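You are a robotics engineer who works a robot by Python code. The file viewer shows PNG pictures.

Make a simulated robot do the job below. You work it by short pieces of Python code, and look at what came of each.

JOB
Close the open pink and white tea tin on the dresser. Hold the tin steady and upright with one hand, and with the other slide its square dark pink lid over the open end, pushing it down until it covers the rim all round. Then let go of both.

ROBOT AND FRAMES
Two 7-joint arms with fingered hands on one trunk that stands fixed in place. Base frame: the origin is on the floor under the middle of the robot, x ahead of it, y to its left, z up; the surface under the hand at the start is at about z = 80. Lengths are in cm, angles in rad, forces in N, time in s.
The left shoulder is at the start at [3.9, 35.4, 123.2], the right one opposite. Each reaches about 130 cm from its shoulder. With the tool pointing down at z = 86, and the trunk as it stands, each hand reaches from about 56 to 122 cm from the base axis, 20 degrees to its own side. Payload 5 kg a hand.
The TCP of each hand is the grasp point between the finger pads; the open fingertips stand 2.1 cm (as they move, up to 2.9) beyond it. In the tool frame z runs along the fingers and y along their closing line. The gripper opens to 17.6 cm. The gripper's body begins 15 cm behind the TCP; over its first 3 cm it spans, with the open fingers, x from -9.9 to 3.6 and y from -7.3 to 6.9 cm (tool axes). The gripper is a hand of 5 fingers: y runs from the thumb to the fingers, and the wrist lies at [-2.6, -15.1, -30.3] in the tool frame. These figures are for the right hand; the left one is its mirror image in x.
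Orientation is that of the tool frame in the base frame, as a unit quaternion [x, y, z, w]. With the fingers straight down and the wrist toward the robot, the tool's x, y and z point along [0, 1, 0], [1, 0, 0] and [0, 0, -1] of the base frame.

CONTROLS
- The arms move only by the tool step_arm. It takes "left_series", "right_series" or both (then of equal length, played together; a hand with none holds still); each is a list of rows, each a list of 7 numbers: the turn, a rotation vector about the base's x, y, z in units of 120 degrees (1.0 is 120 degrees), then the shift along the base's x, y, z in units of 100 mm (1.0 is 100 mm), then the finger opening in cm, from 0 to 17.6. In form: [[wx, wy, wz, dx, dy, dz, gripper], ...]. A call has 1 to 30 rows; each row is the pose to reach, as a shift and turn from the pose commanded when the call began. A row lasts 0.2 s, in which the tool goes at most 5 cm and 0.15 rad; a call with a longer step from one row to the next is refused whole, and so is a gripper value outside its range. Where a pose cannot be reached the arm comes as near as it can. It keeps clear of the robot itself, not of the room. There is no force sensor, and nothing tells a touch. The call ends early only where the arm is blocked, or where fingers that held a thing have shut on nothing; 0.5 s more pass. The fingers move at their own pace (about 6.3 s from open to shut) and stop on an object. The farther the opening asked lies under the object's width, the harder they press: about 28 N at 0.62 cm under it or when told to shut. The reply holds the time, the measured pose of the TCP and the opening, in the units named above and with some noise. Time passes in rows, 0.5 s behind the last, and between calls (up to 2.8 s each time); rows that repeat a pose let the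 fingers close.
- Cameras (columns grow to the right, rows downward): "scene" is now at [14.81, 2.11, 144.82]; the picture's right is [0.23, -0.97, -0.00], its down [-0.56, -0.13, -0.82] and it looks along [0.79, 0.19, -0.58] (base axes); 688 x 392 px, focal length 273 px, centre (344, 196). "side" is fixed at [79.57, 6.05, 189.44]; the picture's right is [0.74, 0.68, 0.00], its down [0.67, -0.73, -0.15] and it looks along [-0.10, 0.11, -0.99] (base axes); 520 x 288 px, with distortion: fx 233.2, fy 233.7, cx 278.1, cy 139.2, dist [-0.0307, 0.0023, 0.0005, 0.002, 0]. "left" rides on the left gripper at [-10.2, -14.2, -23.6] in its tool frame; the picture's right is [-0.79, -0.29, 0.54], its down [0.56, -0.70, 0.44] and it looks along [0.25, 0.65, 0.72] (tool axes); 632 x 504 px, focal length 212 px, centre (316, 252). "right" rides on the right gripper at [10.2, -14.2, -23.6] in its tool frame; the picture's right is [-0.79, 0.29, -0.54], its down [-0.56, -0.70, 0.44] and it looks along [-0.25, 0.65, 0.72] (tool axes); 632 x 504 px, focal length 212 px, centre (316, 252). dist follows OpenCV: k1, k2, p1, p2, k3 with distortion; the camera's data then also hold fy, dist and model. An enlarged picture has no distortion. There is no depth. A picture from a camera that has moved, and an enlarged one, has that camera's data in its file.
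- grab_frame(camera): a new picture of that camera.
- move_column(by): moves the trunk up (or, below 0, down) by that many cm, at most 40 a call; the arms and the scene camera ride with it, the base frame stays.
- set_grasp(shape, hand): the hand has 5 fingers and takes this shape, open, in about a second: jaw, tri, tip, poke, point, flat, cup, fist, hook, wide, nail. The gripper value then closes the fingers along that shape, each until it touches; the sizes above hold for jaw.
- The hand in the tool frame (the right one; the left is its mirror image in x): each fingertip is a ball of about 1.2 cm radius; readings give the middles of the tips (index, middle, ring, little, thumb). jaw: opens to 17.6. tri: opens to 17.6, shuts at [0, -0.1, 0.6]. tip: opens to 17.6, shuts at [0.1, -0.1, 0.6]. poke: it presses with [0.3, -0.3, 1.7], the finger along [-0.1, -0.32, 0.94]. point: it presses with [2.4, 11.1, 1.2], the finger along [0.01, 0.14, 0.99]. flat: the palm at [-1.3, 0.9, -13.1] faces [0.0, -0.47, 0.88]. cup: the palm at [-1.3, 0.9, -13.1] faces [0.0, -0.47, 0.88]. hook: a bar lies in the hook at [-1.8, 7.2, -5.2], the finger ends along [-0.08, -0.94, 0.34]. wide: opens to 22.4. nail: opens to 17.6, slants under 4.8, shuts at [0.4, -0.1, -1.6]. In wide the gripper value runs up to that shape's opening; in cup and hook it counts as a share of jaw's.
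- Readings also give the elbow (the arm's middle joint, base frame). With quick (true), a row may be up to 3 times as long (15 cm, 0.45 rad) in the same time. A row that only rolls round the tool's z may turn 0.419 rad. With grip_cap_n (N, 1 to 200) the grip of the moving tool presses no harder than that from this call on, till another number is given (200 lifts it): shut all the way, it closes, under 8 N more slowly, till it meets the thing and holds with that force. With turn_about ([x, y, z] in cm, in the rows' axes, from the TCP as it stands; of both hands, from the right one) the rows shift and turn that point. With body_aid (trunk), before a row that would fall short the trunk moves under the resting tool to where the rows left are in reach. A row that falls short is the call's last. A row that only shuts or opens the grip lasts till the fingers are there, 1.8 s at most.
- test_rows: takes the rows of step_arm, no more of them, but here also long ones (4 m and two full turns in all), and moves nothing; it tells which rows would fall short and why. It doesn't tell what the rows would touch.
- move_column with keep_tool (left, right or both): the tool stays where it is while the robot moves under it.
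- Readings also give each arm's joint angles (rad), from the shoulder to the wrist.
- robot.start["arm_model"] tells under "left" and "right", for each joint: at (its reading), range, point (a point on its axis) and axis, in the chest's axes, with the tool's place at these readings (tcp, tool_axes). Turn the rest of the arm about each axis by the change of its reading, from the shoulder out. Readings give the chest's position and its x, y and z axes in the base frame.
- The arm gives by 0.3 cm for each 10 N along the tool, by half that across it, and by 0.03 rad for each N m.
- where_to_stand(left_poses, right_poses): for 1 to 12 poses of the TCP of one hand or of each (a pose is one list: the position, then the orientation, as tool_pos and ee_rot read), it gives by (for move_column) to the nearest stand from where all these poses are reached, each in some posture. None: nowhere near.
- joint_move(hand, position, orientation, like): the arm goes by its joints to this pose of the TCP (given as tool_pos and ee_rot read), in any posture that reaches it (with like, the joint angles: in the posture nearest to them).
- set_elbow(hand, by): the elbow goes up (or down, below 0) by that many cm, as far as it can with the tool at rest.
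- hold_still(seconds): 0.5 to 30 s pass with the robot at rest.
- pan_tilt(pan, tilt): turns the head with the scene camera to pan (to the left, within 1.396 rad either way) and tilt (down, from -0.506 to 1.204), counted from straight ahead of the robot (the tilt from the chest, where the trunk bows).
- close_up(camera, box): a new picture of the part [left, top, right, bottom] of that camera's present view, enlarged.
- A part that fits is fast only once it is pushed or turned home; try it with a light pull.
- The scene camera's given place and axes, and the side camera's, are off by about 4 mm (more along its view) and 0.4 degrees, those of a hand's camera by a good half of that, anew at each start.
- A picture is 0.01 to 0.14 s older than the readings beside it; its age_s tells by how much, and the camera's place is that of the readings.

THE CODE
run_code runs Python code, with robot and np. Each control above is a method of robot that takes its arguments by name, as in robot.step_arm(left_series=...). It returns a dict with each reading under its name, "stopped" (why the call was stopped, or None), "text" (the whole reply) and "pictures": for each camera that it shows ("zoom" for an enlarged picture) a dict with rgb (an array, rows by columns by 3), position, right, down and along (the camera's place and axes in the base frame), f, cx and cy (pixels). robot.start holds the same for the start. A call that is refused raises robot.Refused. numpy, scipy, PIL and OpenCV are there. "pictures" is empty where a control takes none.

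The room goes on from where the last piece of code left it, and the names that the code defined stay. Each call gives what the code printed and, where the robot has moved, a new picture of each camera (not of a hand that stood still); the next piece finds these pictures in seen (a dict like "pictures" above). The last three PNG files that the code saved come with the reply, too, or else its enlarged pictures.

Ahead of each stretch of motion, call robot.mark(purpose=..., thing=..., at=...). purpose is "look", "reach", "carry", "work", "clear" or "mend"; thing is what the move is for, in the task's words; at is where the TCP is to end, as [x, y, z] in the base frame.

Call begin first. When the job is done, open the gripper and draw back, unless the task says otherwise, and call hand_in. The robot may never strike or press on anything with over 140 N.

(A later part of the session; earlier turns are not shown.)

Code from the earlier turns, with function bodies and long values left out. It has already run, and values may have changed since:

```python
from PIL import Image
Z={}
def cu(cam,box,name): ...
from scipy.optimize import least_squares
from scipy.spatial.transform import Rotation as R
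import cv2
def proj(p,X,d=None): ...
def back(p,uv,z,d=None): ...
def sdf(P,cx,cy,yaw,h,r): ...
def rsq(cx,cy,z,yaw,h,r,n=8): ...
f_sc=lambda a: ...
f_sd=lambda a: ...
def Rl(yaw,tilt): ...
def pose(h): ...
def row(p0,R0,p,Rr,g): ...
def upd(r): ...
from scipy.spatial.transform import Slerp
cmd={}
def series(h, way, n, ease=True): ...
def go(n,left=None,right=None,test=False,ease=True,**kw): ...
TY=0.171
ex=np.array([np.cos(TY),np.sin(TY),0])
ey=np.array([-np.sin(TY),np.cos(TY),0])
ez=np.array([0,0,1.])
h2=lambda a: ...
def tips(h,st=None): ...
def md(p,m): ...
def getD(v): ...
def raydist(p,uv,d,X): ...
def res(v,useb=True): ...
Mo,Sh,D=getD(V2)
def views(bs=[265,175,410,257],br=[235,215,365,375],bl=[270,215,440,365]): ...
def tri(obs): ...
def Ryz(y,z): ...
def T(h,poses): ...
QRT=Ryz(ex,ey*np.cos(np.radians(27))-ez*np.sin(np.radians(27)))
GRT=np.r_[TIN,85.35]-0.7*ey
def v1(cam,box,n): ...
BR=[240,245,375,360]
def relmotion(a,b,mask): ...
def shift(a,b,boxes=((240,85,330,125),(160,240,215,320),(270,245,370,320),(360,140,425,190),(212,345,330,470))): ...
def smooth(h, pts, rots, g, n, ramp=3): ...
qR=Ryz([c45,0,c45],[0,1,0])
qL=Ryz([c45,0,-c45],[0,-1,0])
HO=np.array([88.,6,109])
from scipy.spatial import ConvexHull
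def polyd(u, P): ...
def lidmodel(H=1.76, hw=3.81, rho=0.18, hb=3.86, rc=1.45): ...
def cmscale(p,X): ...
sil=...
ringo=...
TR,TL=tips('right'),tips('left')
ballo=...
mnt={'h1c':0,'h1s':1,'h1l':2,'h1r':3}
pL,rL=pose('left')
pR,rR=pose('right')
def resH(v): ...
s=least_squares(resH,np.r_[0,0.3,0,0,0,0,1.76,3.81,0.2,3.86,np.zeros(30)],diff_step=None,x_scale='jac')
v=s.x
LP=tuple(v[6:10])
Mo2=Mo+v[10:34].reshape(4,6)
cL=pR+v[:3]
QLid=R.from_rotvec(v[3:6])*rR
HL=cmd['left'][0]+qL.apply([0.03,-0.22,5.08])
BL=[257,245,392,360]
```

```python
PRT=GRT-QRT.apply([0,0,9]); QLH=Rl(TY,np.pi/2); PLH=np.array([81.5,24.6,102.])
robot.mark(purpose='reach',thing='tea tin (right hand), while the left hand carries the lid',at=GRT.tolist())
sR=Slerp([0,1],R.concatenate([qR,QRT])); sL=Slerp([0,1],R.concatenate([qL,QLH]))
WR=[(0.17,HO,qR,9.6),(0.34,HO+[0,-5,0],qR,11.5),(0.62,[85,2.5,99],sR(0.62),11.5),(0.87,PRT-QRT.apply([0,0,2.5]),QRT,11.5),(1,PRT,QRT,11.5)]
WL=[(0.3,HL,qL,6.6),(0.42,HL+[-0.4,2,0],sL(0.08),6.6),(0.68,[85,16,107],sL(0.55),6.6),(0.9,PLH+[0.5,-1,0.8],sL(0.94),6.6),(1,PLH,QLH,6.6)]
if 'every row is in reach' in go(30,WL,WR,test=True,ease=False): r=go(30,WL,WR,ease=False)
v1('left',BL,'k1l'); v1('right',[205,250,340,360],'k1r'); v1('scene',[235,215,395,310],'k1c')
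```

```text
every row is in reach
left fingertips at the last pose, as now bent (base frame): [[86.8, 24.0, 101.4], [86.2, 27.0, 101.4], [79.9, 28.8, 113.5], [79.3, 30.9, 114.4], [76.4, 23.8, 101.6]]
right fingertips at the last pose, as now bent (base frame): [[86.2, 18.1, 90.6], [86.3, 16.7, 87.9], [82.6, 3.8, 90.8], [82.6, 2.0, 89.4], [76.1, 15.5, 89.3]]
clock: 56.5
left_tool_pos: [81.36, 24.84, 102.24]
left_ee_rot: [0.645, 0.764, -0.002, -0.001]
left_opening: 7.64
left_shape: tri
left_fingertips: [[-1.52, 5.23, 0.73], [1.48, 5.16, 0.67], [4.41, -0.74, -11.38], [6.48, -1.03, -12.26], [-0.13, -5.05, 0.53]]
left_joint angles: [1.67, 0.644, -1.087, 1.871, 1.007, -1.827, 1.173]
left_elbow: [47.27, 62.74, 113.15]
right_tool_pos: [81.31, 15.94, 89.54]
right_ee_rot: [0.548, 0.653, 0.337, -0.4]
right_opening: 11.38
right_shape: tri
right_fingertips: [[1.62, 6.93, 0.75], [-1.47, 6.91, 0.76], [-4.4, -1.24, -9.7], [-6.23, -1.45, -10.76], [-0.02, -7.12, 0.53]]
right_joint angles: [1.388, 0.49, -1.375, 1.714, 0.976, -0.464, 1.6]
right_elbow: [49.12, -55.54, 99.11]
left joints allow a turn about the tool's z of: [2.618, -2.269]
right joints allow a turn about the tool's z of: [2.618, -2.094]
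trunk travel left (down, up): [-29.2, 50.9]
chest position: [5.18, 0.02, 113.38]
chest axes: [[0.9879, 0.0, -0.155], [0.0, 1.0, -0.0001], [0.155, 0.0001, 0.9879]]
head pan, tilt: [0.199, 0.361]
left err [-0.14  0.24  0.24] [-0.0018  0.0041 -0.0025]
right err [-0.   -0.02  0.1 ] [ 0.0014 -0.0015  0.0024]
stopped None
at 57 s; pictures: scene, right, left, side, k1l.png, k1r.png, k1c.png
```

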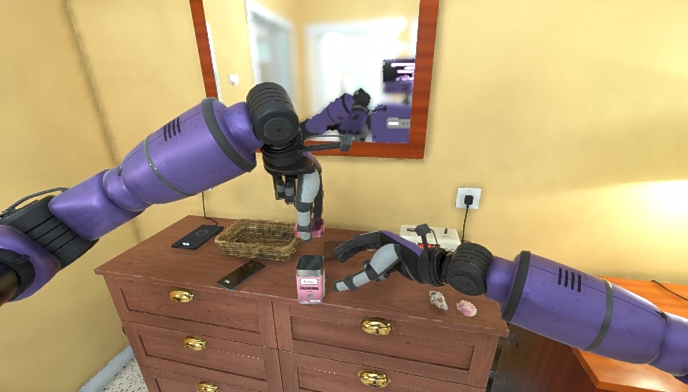

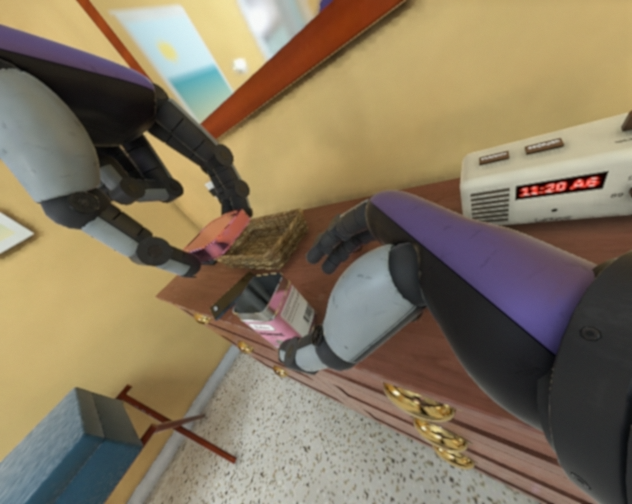

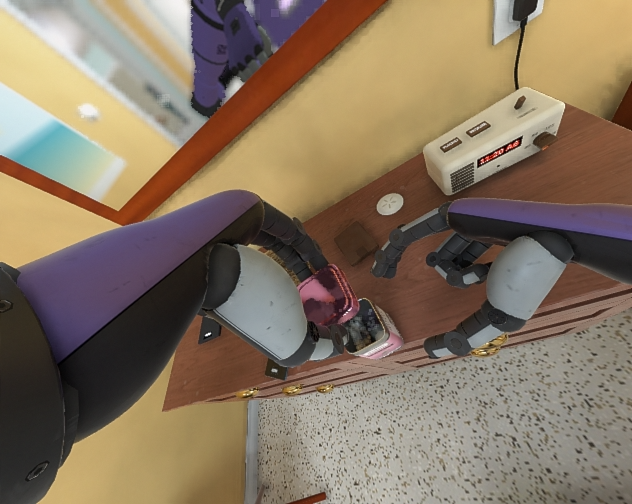

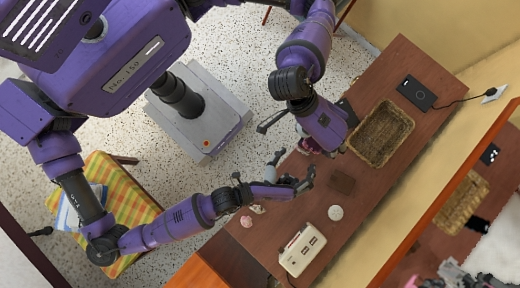

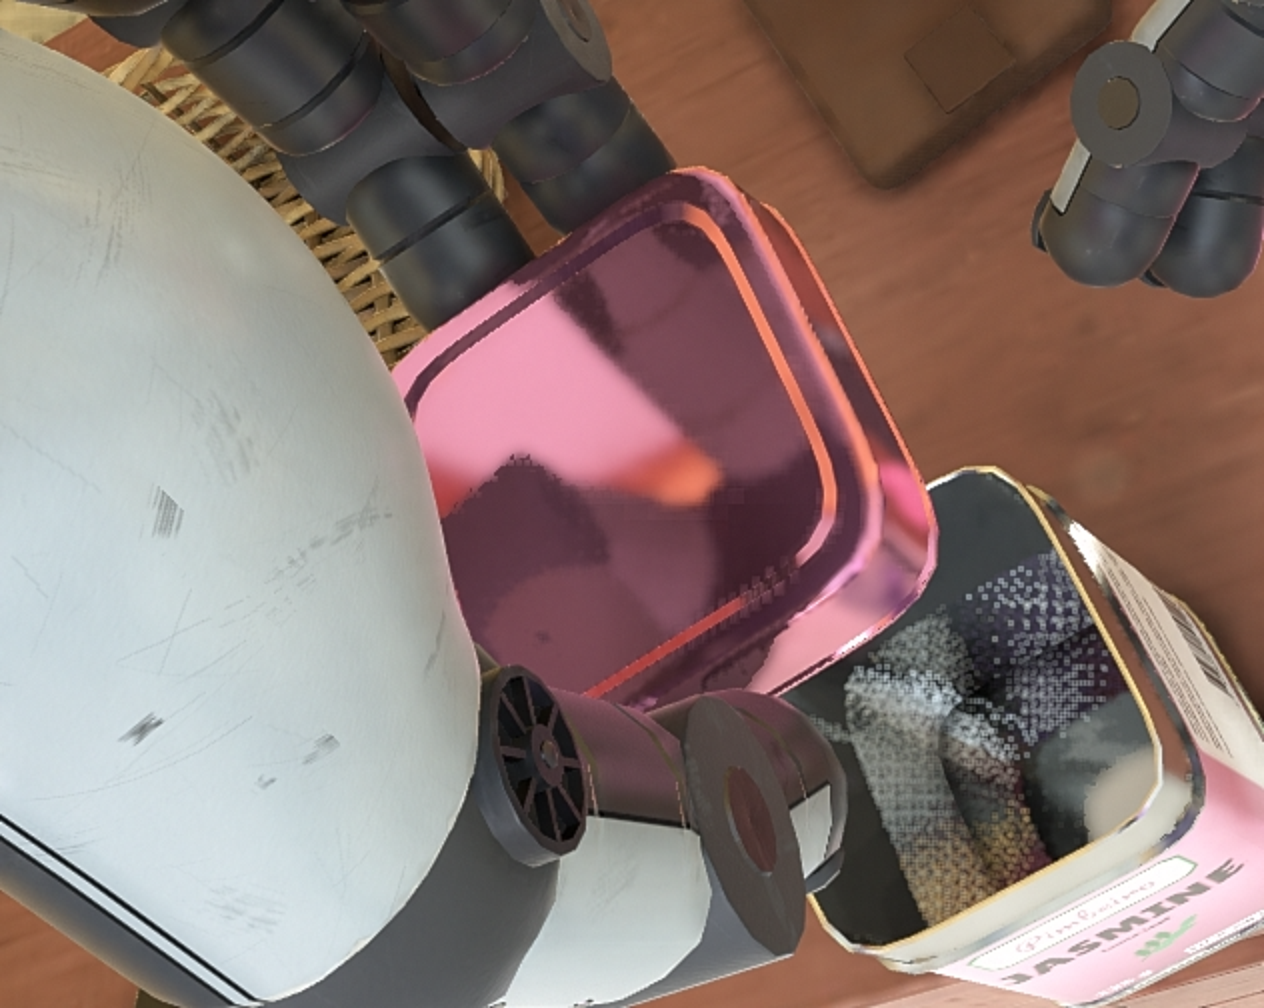

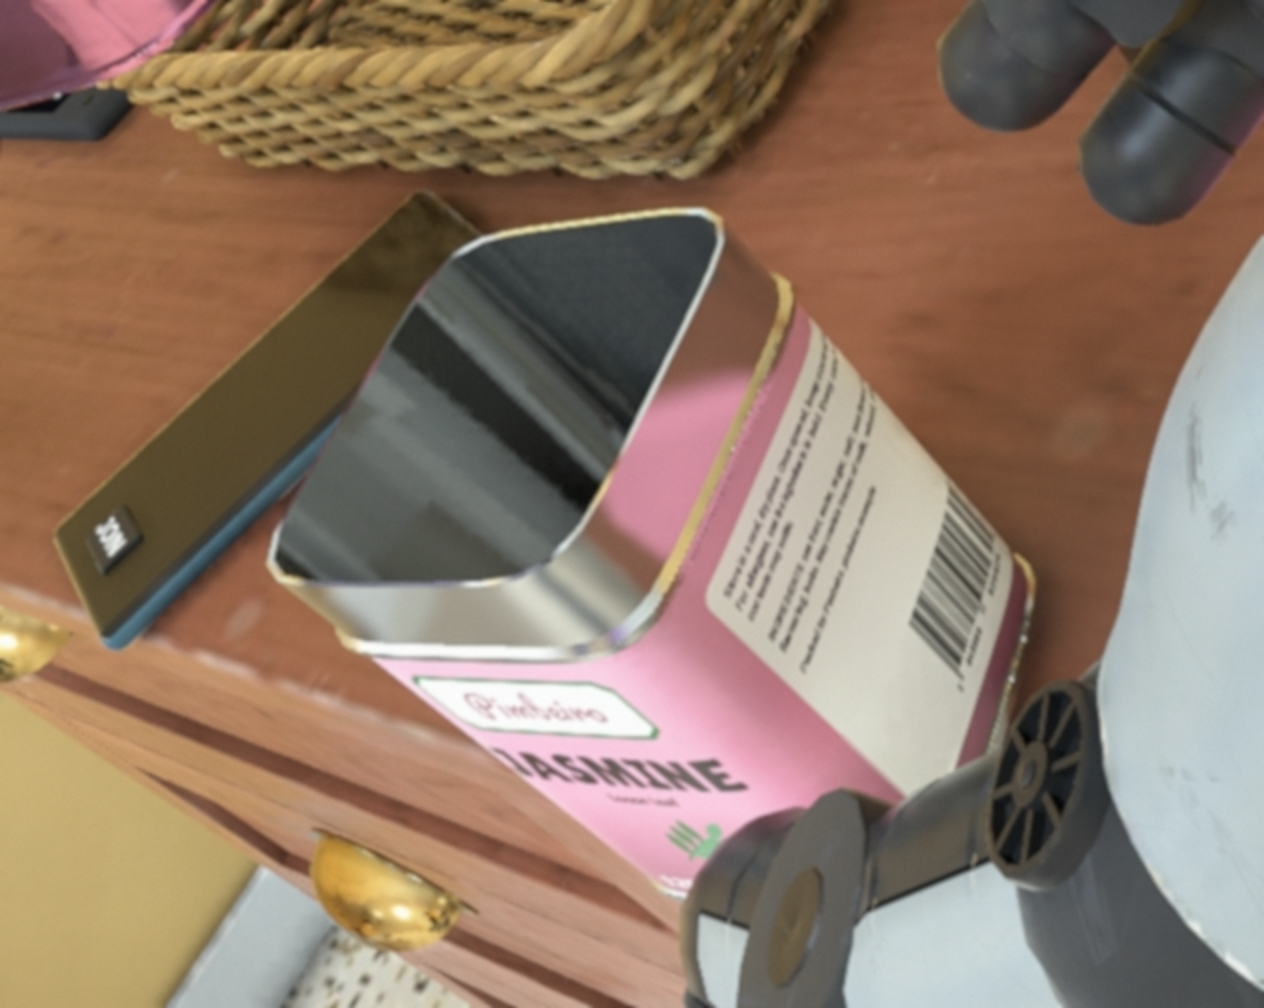

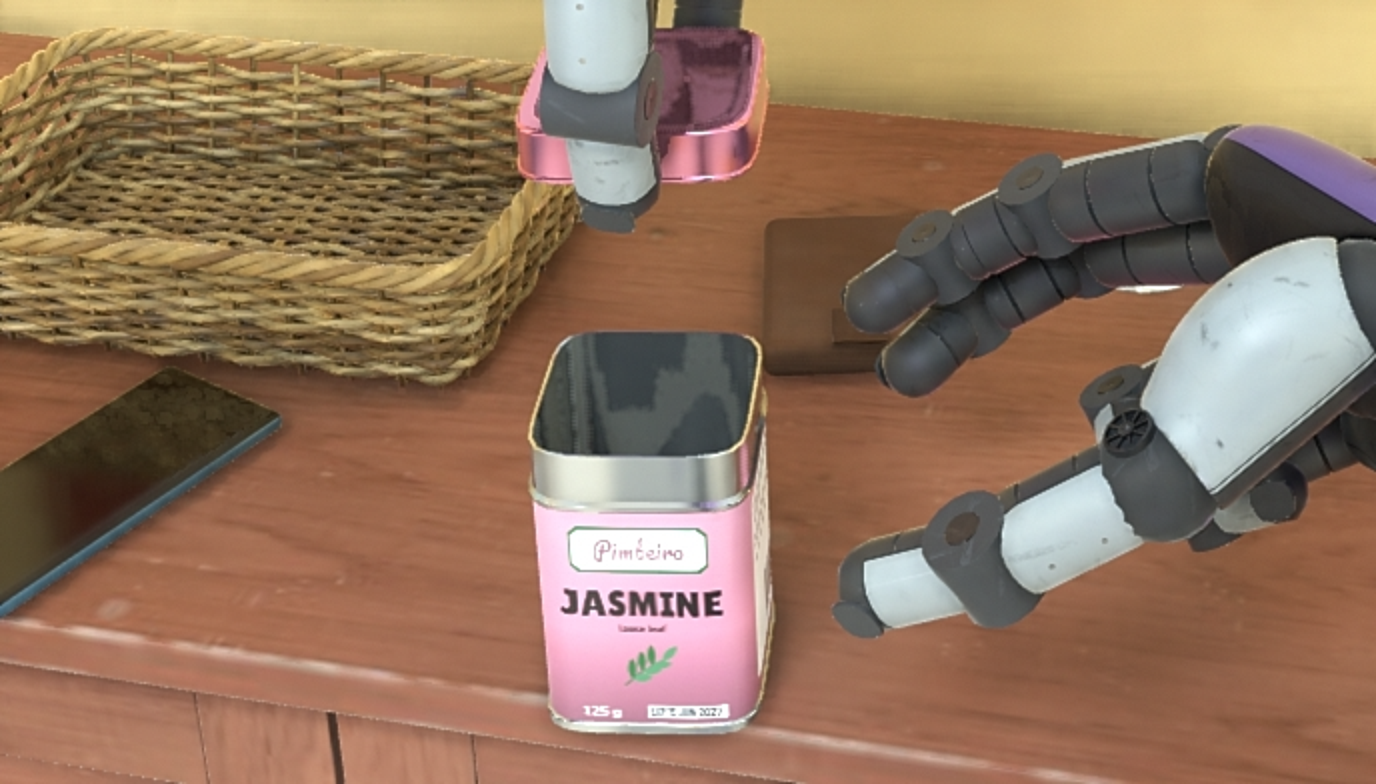

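```python
u=h2([(700,208),(640,211),(560,223),(490,234),(450,257),(410,315),(350,412),(290,510),(269,560),(285,581),(340,588),(420,589),(490,587),(545,568),(585,528),(630,445),(680,345),(720,260),(723,225)])
P=back(Z['k1r'],u,91.35,md(Z['k1r'],Mo2[3])); s=least_squares(lambda v:sdf(P,*v),[79.8,24.5,0.17,3.64,1.37]); print(s.x.round(3),np.abs(s.fun).max())
u=h2([(965,467),(1000,468),(1030,493),(1080,590),(1130,680),(1162,745),(1163,790),(1135,825),(1060,866),(970,916),(900,950),(850,951),(820,922)])
P=back(Z['k1l'],u,91.35,md(Z['k1l'],Mo2[2])); s=least_squares(lambda v:sdf(P,*v),[79.8,24.5,0.17,3.64,1.37]); print(s.x.round(3),np.abs(s.fun).max())
shift('h3l','k1l',((300,80,380,130),(400,240,470,330),(225,215,300,300)))
```

```text
[79.843 24.425  0.17   3.665  1.335] 0.07912115851283952
[79.71  24.236  0.178  3.62   1.222] 0.03775823728123329
h3l k1l [[-0.2, -0.4, 0.74], [0.6, -0.4, 0.66], [1.6, 3.2, 0.65]]
at 57 s; pictures: none, as the robot has not moved
```

```python
TIN=np.array([79.8,24.42]); t33=np.radians(33)
QRT2=Ryz(ex,ey*np.cos(t33)-ez*np.sin(t33)); GRT=np.r_[TIN,84.2]-0.7*ey
PLH2=np.array([79.9,24.25,93.7])
robot.mark(purpose='reach',thing='tea tin (right hand holds it); lid brought over the open end',at=GRT.tolist())
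WR=[(0.25,GRT+0.45*(PRT-GRT),Slerp([0,1],R.concatenate([QRT,QRT2]))(0.7),11.4),(0.5,GRT,QRT2,9.7),(0.85,GRT,QRT2,6.6),(1,GRT,QRT2,6.6)]
WL=[(0.2,PLH,QLH,6.6),(0.7,PLH2+[0.2,0,2],QLH,6.6),(1,PLH2,QLH,6.6)]
if 'every row is in reach' in go(18,WL,WR,test=True,ease=False): r=go(18,WL,WR,ease=False,grip_cap_n=14)
v1('left',BL,'k2l'); v1('right',[200,205,345,320],'k2r'); v1('scene',[255,235,370,300],'k2c')
```

```text
every row is in reach
left fingertips at the last pose, as now bent (base frame): [[85.2, 23.7, 93.1], [84.6, 26.6, 93.1], [78.3, 28.5, 105.2], [77.7, 30.5, 106.1], [74.8, 23.3, 93.3]]
right fingertips at the last pose, as now bent (base frame): [[86.4, 26.3, 85.3], [86.7, 24.7, 82.7], [80.5, 13.1, 85.9], [80.5, 11.2, 84.9], [72.8, 22.9, 84.0]]
clock: 60.6
left_tool_pos: [79.75, 24.4, 93.88]
left_ee_rot: [0.645, 0.764, -0.001, -0.001]
left_opening: 7.66
left_shape: tri
left_fingertips: [[-1.52, 5.23, 0.73], [1.65, 5.05, 0.74], [4.41, -0.74, -11.38], [6.48, -1.03, -12.26], [-0.04, -5.15, 0.53]]
left_joint angles: [1.566, 0.682, -1.131, 1.967, 0.932, -1.773, 1.241]
left_elbow: [46.28, 64.36, 108.67]
right_tool_pos: [79.92, 23.56, 84.26]
right_ee_rot: [0.568, 0.67, 0.31, -0.364]
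right_opening: 7.04
right_shape: tri
right_fingertips: [[1.47, 4.73, 0.73], [-1.5, 4.7, 0.71], [-4.36, -1.16, -11.32], [-6.42, -1.07, -12.2], [0.04, -4.77, 0.46]]
right_joint angles: [1.347, 0.332, -1.377, 1.651, 0.78, -0.597, 1.684]
right_elbow: [51.08, -48.3, 96.58]
left joints allow a turn about the tool's z of: [3.665, -2.269]
right joints allow a turn about the tool's z of: [2.269, -2.094]
trunk travel left (down, up): [-29.2, 50.9]
chest position: [5.22, 0.02, 113.35]
chest axes: [[0.9878, 0.0, -0.1558], [0.0, 1.0, -0.0001], [0.1558, 0.0001, 0.9878]]
head pan, tilt: [0.199, 0.361]
left err [-0.15  0.15  0.18] [-0.0002  0.0028 -0.0025]
right err [ 0.   -0.17  0.06] [ 0.0024 -0.0015 -0.0076]
stopped None
at 61 s; pictures: scene, right, left, side, k2l.png, k2r.png, k2c.png
```

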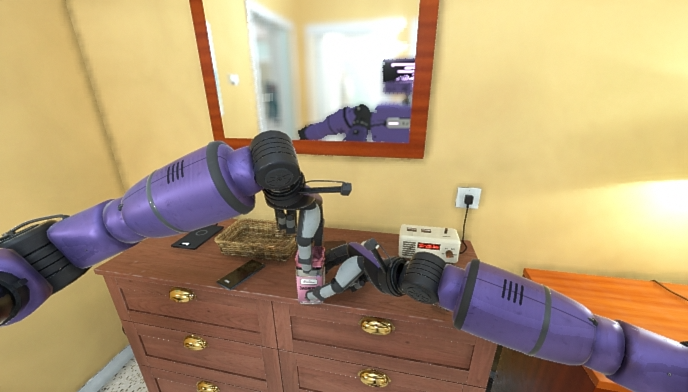

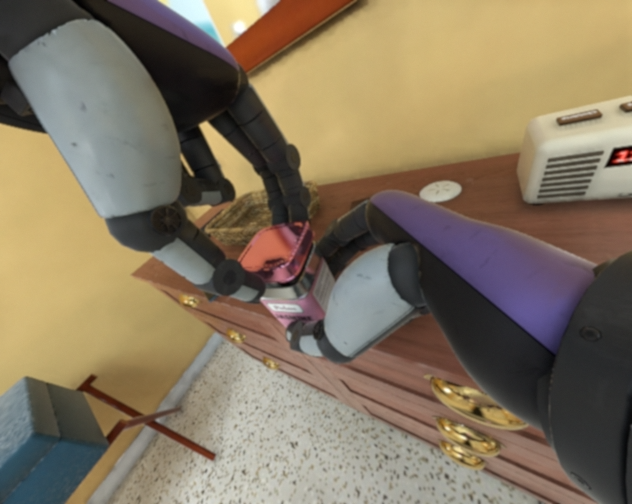

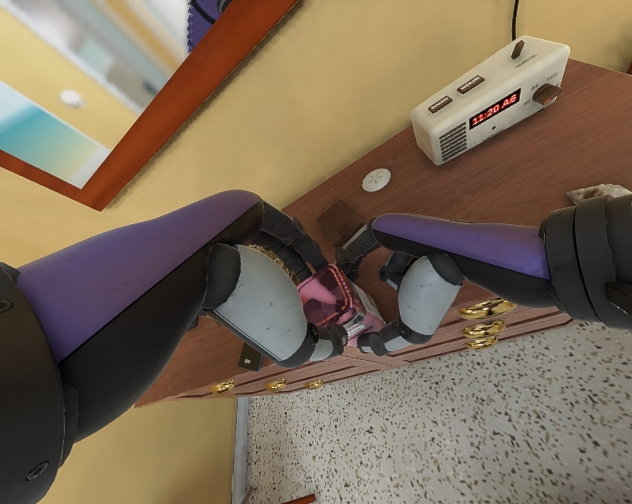

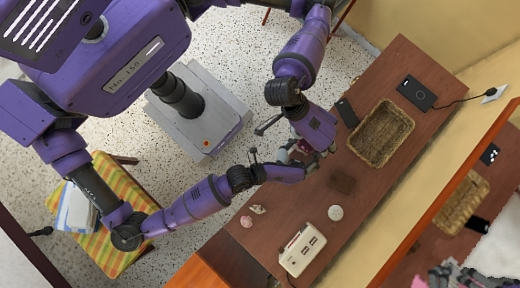

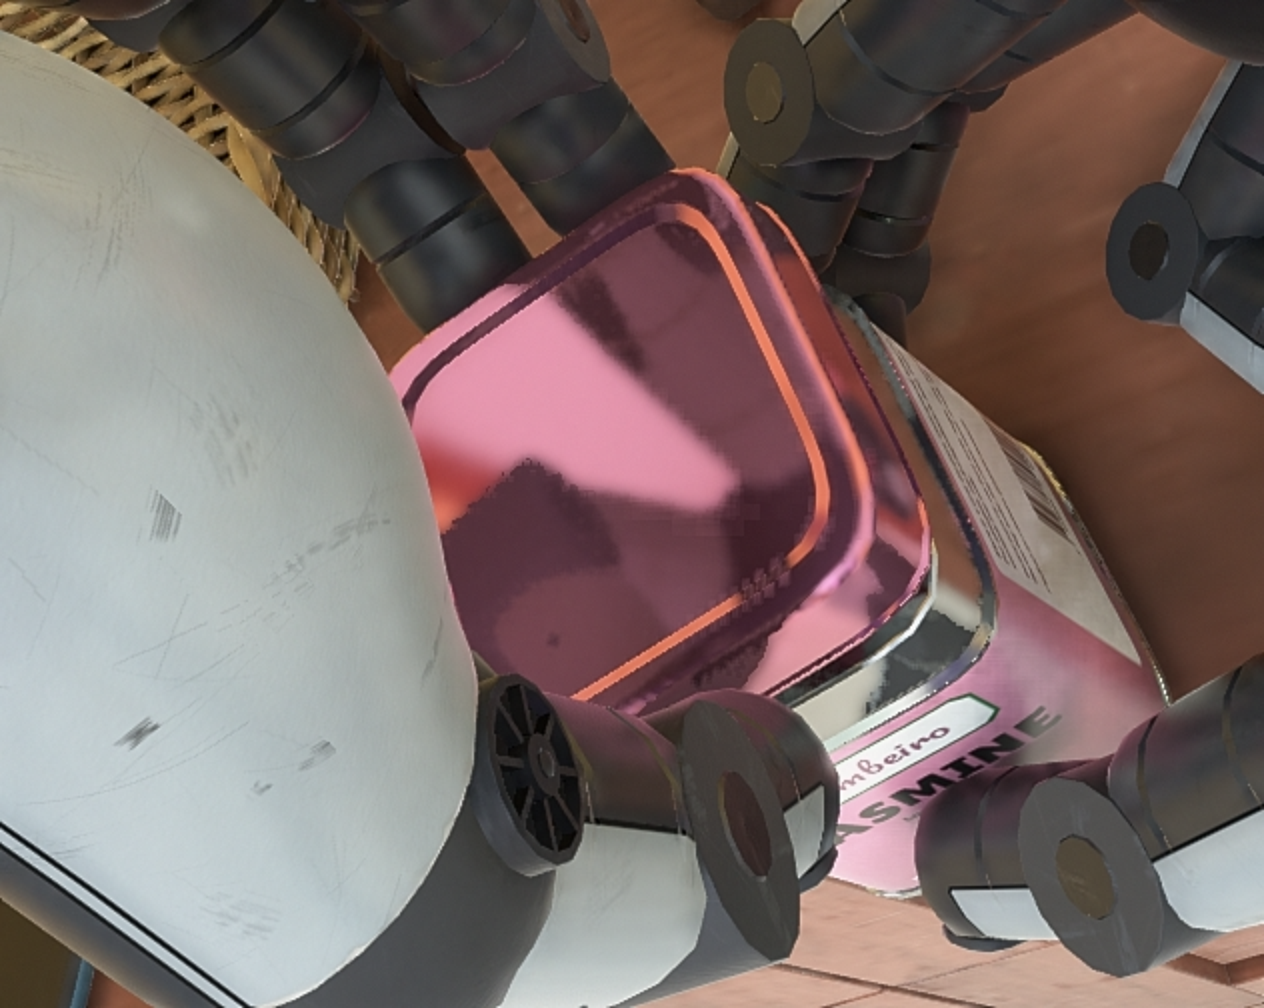

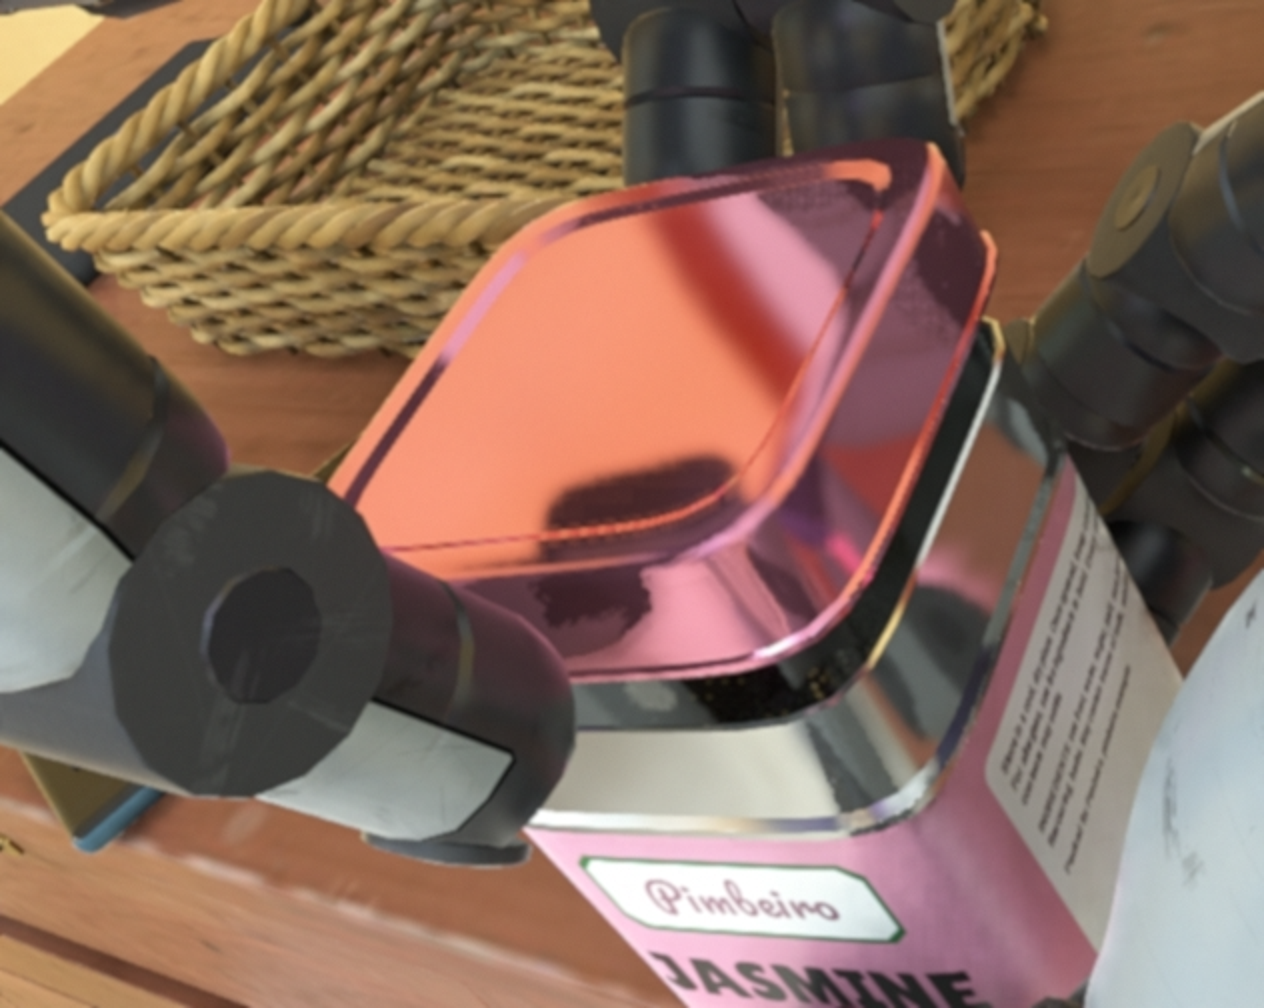

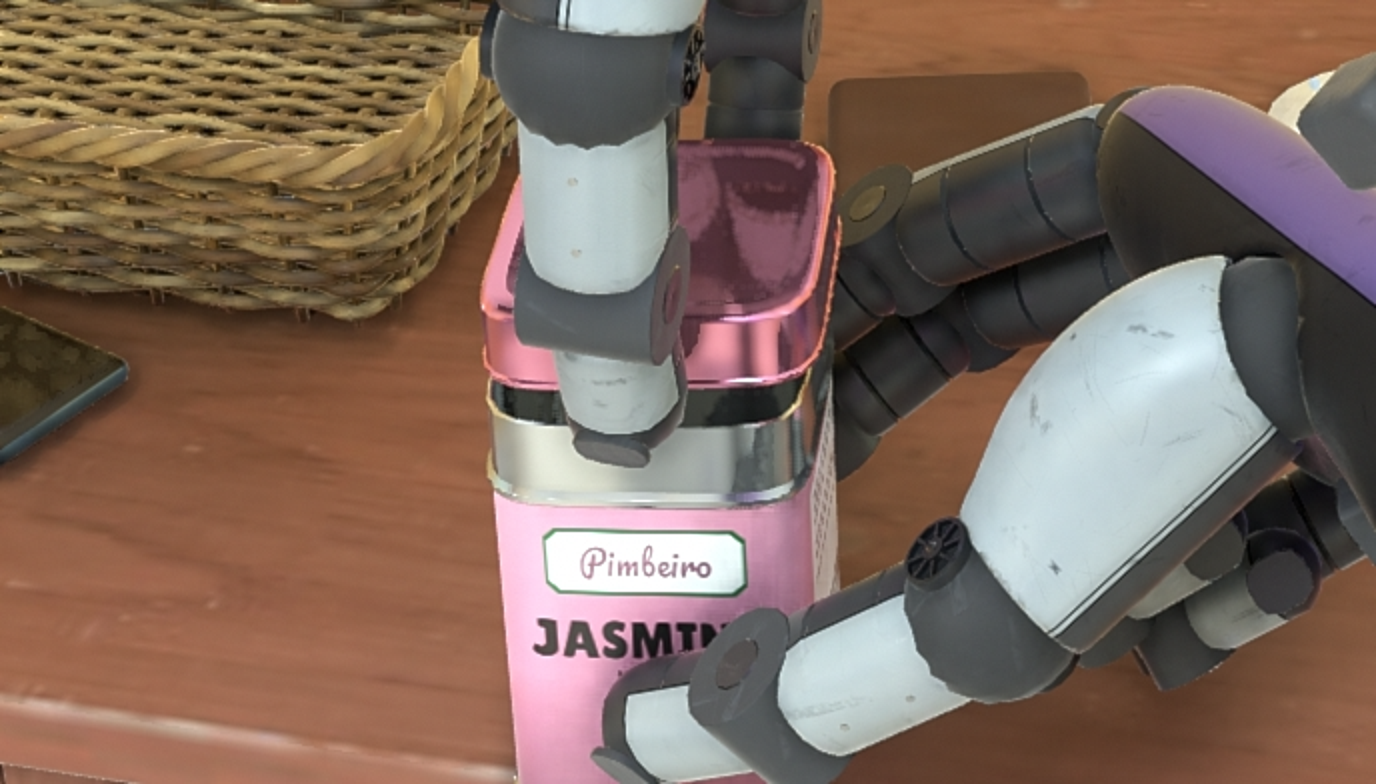

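```python
def fitLT(lsil,lring,trim,tbead,tsil,mnt,c0,show=True,free=False):
    rimM=rsq(0,0,0,0,3.64,1.37); beadM=rsq(0,0,-1.98,0,3.72,1.45)
    body=np.vstack([rsq(0,0,z,0,3.64,1.37) for z in (0,-11.2)])
    def res(v):
        ring,A=lidmodel(LP[0],LP[1],LP[2],LP[3])
        ct=np.array([79.8,24.42,91.35])+v[:3]; Qt=R.from_rotvec(v[3:6])*R.from_rotvec([0,0,TY])
        cl=ct+Qt.apply(v[6:9]); Ql=Qt*R.from_rotvec(v[9:12]); o=[]; Dd={}
        for k,(n,i) in enumerate(mnt.items()):
            e=v[12+6*k:18+6*k]; Dd[n]=md(Z[n],Mo2[i]+e); o+=list(e[:3]/(0.3 if i<2 else 0.2))+list(e[3:]/0.004)
        for obs,M,c,Q,sg in ((lsil,A,cl,Ql,.03),(lring,ring,cl,Ql,.03),(trim,rimM,ct,Qt,.03),(tbead,beadM,ct,Qt,.07),(tsil,body,ct,Qt,.04)):
            for n,u in obs.items(): o+=list(polyd(u,proj(Z[n],c+Q.apply(M),Dd[n]))*cmscale(Z[n],c)/sg)
        res.last=(ct,Qt,cl,Ql,Dd,ring,A)
        return np.array(o)
    s=least_squares(res,np.r_[np.zeros(6),c0,np.zeros(3+6*len(mnt))],x_scale='jac'); v=s.x; res(v)
    sd=np.sqrt(np.diag(np.linalg.inv(s.jac.T@s.jac)))
    ct,Qt,cl,Ql,Dd,ring,A=res.last
    print('tin',ct.round(2),v[3:6].round(4),'| lid in tin',v[6:9].round(3),v[9:12].round(4),'| sd',sd[6:12].round(3),'rms',np.sqrt(np.mean(s.fun**2)).round(2))
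    if show:
        for n in mnt:
            im=cv2.resize(Z[n]['rgb'],None,fx=3,fy=3,interpolation=cv2.INTER_CUBIC); al=[]
            for M,c,Q,col in ((A,cl,Ql,(0,255,0)),(rimM,ct,Qt,(0,255,255)),(beadM,ct,Qt,(255,255,0))):
                P=proj(Z[n],c+Q.apply(M),Dd[n]); P=P[ConvexHull(P).vertices]*3-.5; al.append(P)
                cv2.polylines(im,[np.round(P*16).astype(np.int32)],True,col,1,cv2.LINE_AA,4)
            al=np.vstack(al); a=np.maximum(al.min(0)-40,0).astype(int); b=(al.max(0)+40).astype(int)
            Image.fromarray(im[a[1]:b[1],a[0]:b[0]]).save('o_'+n+'.png')
    return ct,Qt,cl,Ql
lsil={'k2l':h2([(400,362),(440,325),(500,286),(560,243),(620,201),(685,168),(715,173),(785,222),(830,305),(880,415),(922,505),(931,550),(910,600),(870,635),(820,668),(775,696)]),
'k2r':h2([(335,475),(380,410),(440,325),(500,247),(540,216),(600,193),(700,172),(800,152),(900,140),(930,142),(997,255),(980,325),(940,425),(900,520),(865,590),(820,640),(770,666),(700,678),(600,683)]),
'k2c':h2([(700,140),(790,140),(825,150),(515,185),(497,240),(482,295),(483,360),(500,383),(540,390),(700,389),(760,386),(800,374),(823,335),(835,270),(842,220)])}
trim={'k2l':h2([(937,560),(935,600),(912,635),(880,660),(830,690),(800,708)]),
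'k2r':h2([(1002,335),(1001,365),(975,435),(945,510),(915,585),(885,650),(845,696),(800,721),(730,731),(650,731),(590,730)]),
'k2c':h2([(487,400),(498,418),(530,425),(560,427),(700,427),(750,427),(785,418),(803,398)])}
tbead={'k2l':h2([(865,325),(910,415),(955,505),(988,590),(985,640),(945,683),(880,722)]),'k2r':h2([(1055,470),(1025,560),(985,670),(940,770),(890,815),(830,826),(700,826),(560,819)]),'k2c':h2([(510,493),(560,500),(650,502),(750,502),(790,492)])}
tsil={'k2l':h2([(900,342),(960,390),(1020,438)]),'k2r':h2([(1085,490),(1130,577),(1175,665),(540,847),(600,915),(670,993)]),'k2c':h2([(495,520),(505,640),(515,760),(834,440),(838,560)])}
ct,Qt,cl,Ql=fitLT(lsil,{},trim,tbead,tsil,{'k2c':0,'k2l':2,'k2r':3},[0,0,1])
```

```text
tin [79.68 24.29 91.42] [-0.0065  0.0032 -0.008 ] | lid in tin [ 0.085 -0.183  1.092] [-0.0221  0.0036  0.0146] | sd [0.024 0.016 0.032 0.005 0.007 0.006] rms 0.92
at 61 s; pictures: o_k2c.png, o_k2l.png, o_k2r.png
```

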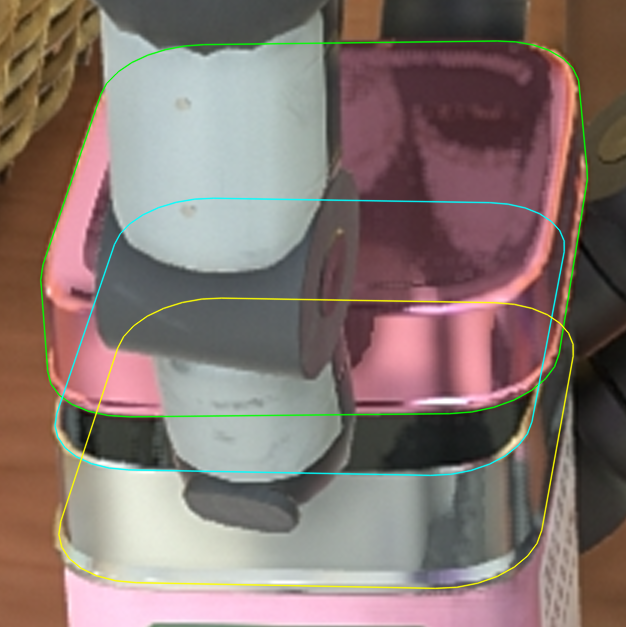

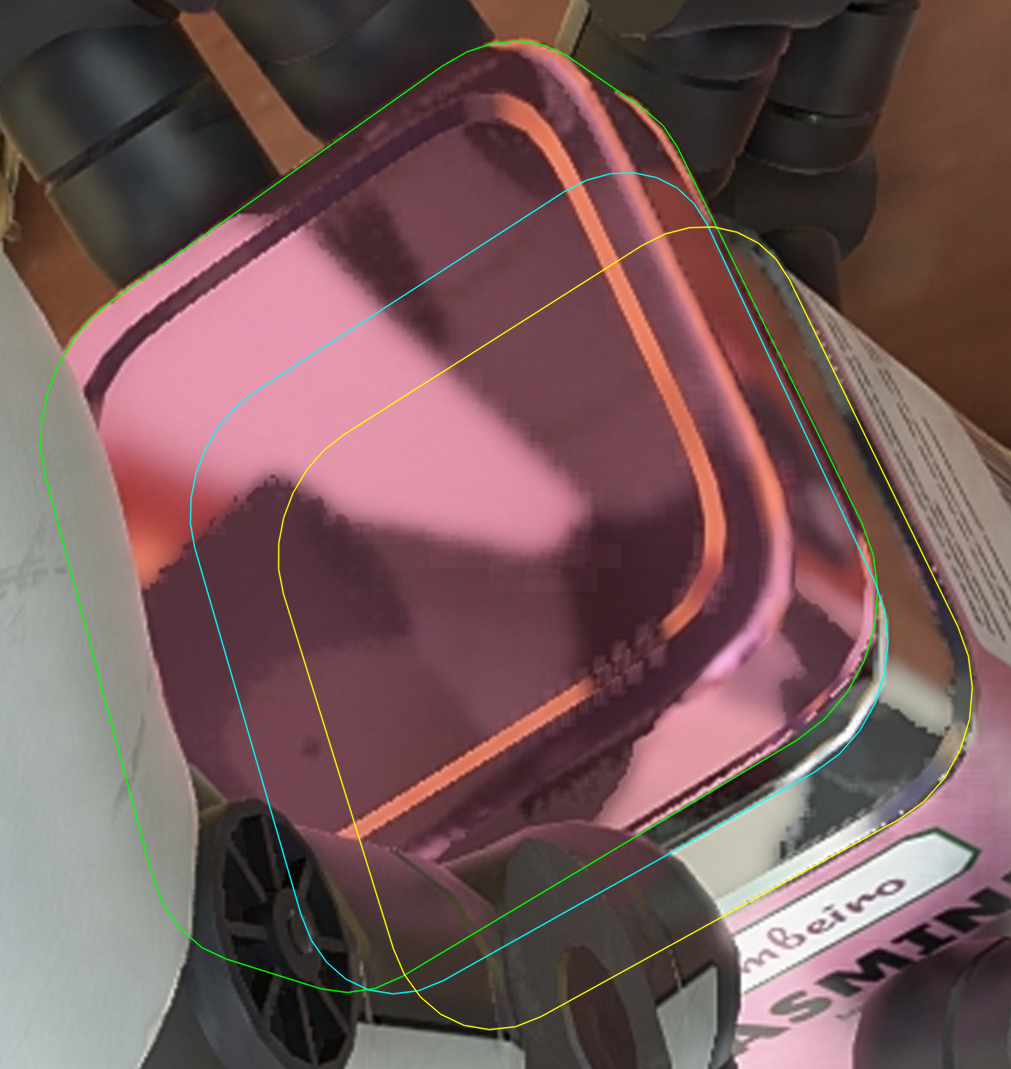

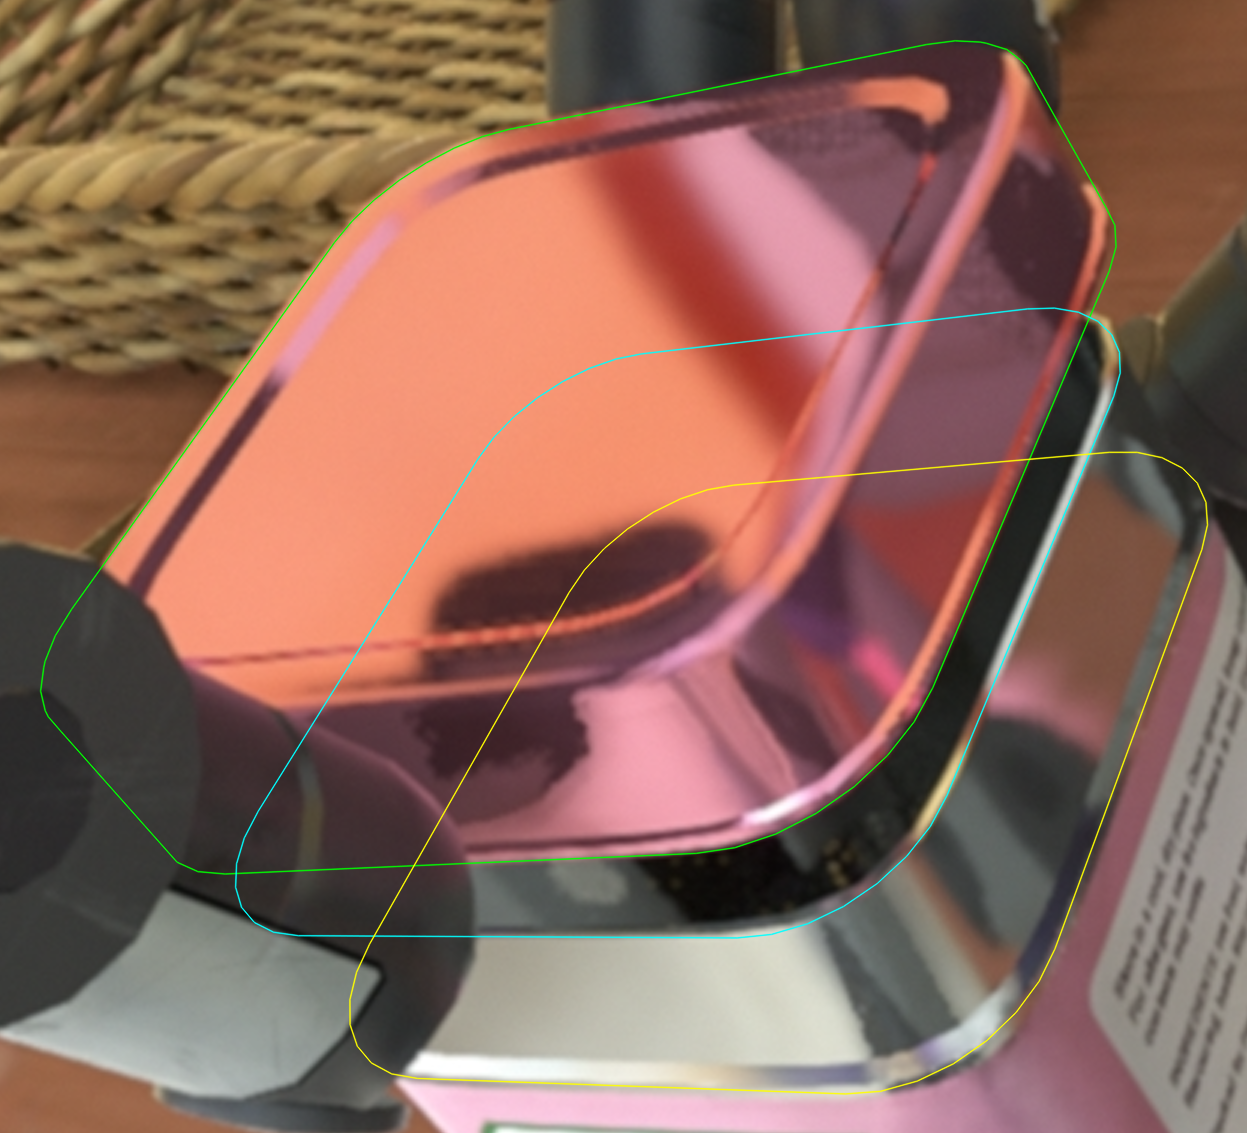

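```python
def correct(ct,Qt,cl,Ql,gap,k=1.0):
    dQ=R.from_rotvec(k*(Qt*Ql.inv()).as_rotvec()); p,q=pose('left')
    tgt=ct+Qt.apply([0,0,gap])+dQ.apply(p-cl)
    return cmd['left'][0]+(tgt-p),dQ*cmd['left'][1]
P3,Q3=correct(ct,Qt,cl,Ql,0.28,0.9); print(P3)
robot.mark(purpose='carry',thing='dark pink lid onto the tea tin',at=(P3-[0,0,1.9]).tolist())
r=go(4,[(1,P3,Q3,6.6)],None)
BL2=[257,245,392,360]; BR2=[200,205,345,320]; BC2=[255,235,370,300]
v1('left',BL2,'k3l'); v1('right',BR2,'k3r'); v1('scene',BC2,'k3c')
```

```text
[79.78705186 24.38466254 92.89243405]
clock: 61.7
left_tool_pos: [79.57, 24.59, 93.05]
left_ee_rot: [0.648, 0.762, 0.007, -0.006]
left_opening: 7.71
left_shape: tri
left_fingertips: [[-1.54, 5.09, 0.77], [1.52, 5.1, 0.74], [4.41, -0.74, -11.38], [6.48, -1.03, -12.26], [-0.04, -5.15, 0.53]]
left_joint angles: [1.559, 0.682, -1.143, 1.974, 0.915, -1.772, 1.234]
left_elbow: [46.33, 64.16, 108.4]
right_tool_pos: [79.91, 23.59, 84.26]
right_ee_rot: [0.568, 0.67, 0.31, -0.364]
right_opening: 7.02
right_shape: tri
right_fingertips: [[1.47, 4.73, 0.73], [-1.5, 4.7, 0.71], [-4.34, -0.74, -11.3], [-6.49, -0.96, -12.27], [0.04, -4.77, 0.46]]
right_joint angles: [1.349, 0.33, -1.377, 1.651, 0.782, -0.597, 1.682]
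right_elbow: [51.08, -48.3, 96.58]
left joints allow a turn about the tool's z of: [3.665, -2.269]
trunk travel left (down, up): [-29.2, 50.9]
chest position: [5.22, 0.02, 113.34]
chest axes: [[0.9878, 0.0, -0.1558], [0.0, 1.0, -0.0001], [0.1558, 0.0001, 0.9878]]
head pan, tilt: [0.199, 0.361]
left err [-0.22  0.21  0.16] [-0.0017  0.0002  0.0035]
right err [-0.01 -0.14  0.06] [ 0.0024 -0.0015 -0.0076]
stopped None
at 62 s; pictures: scene, left, side, k3l.png, k3r.png, k3c.png
```

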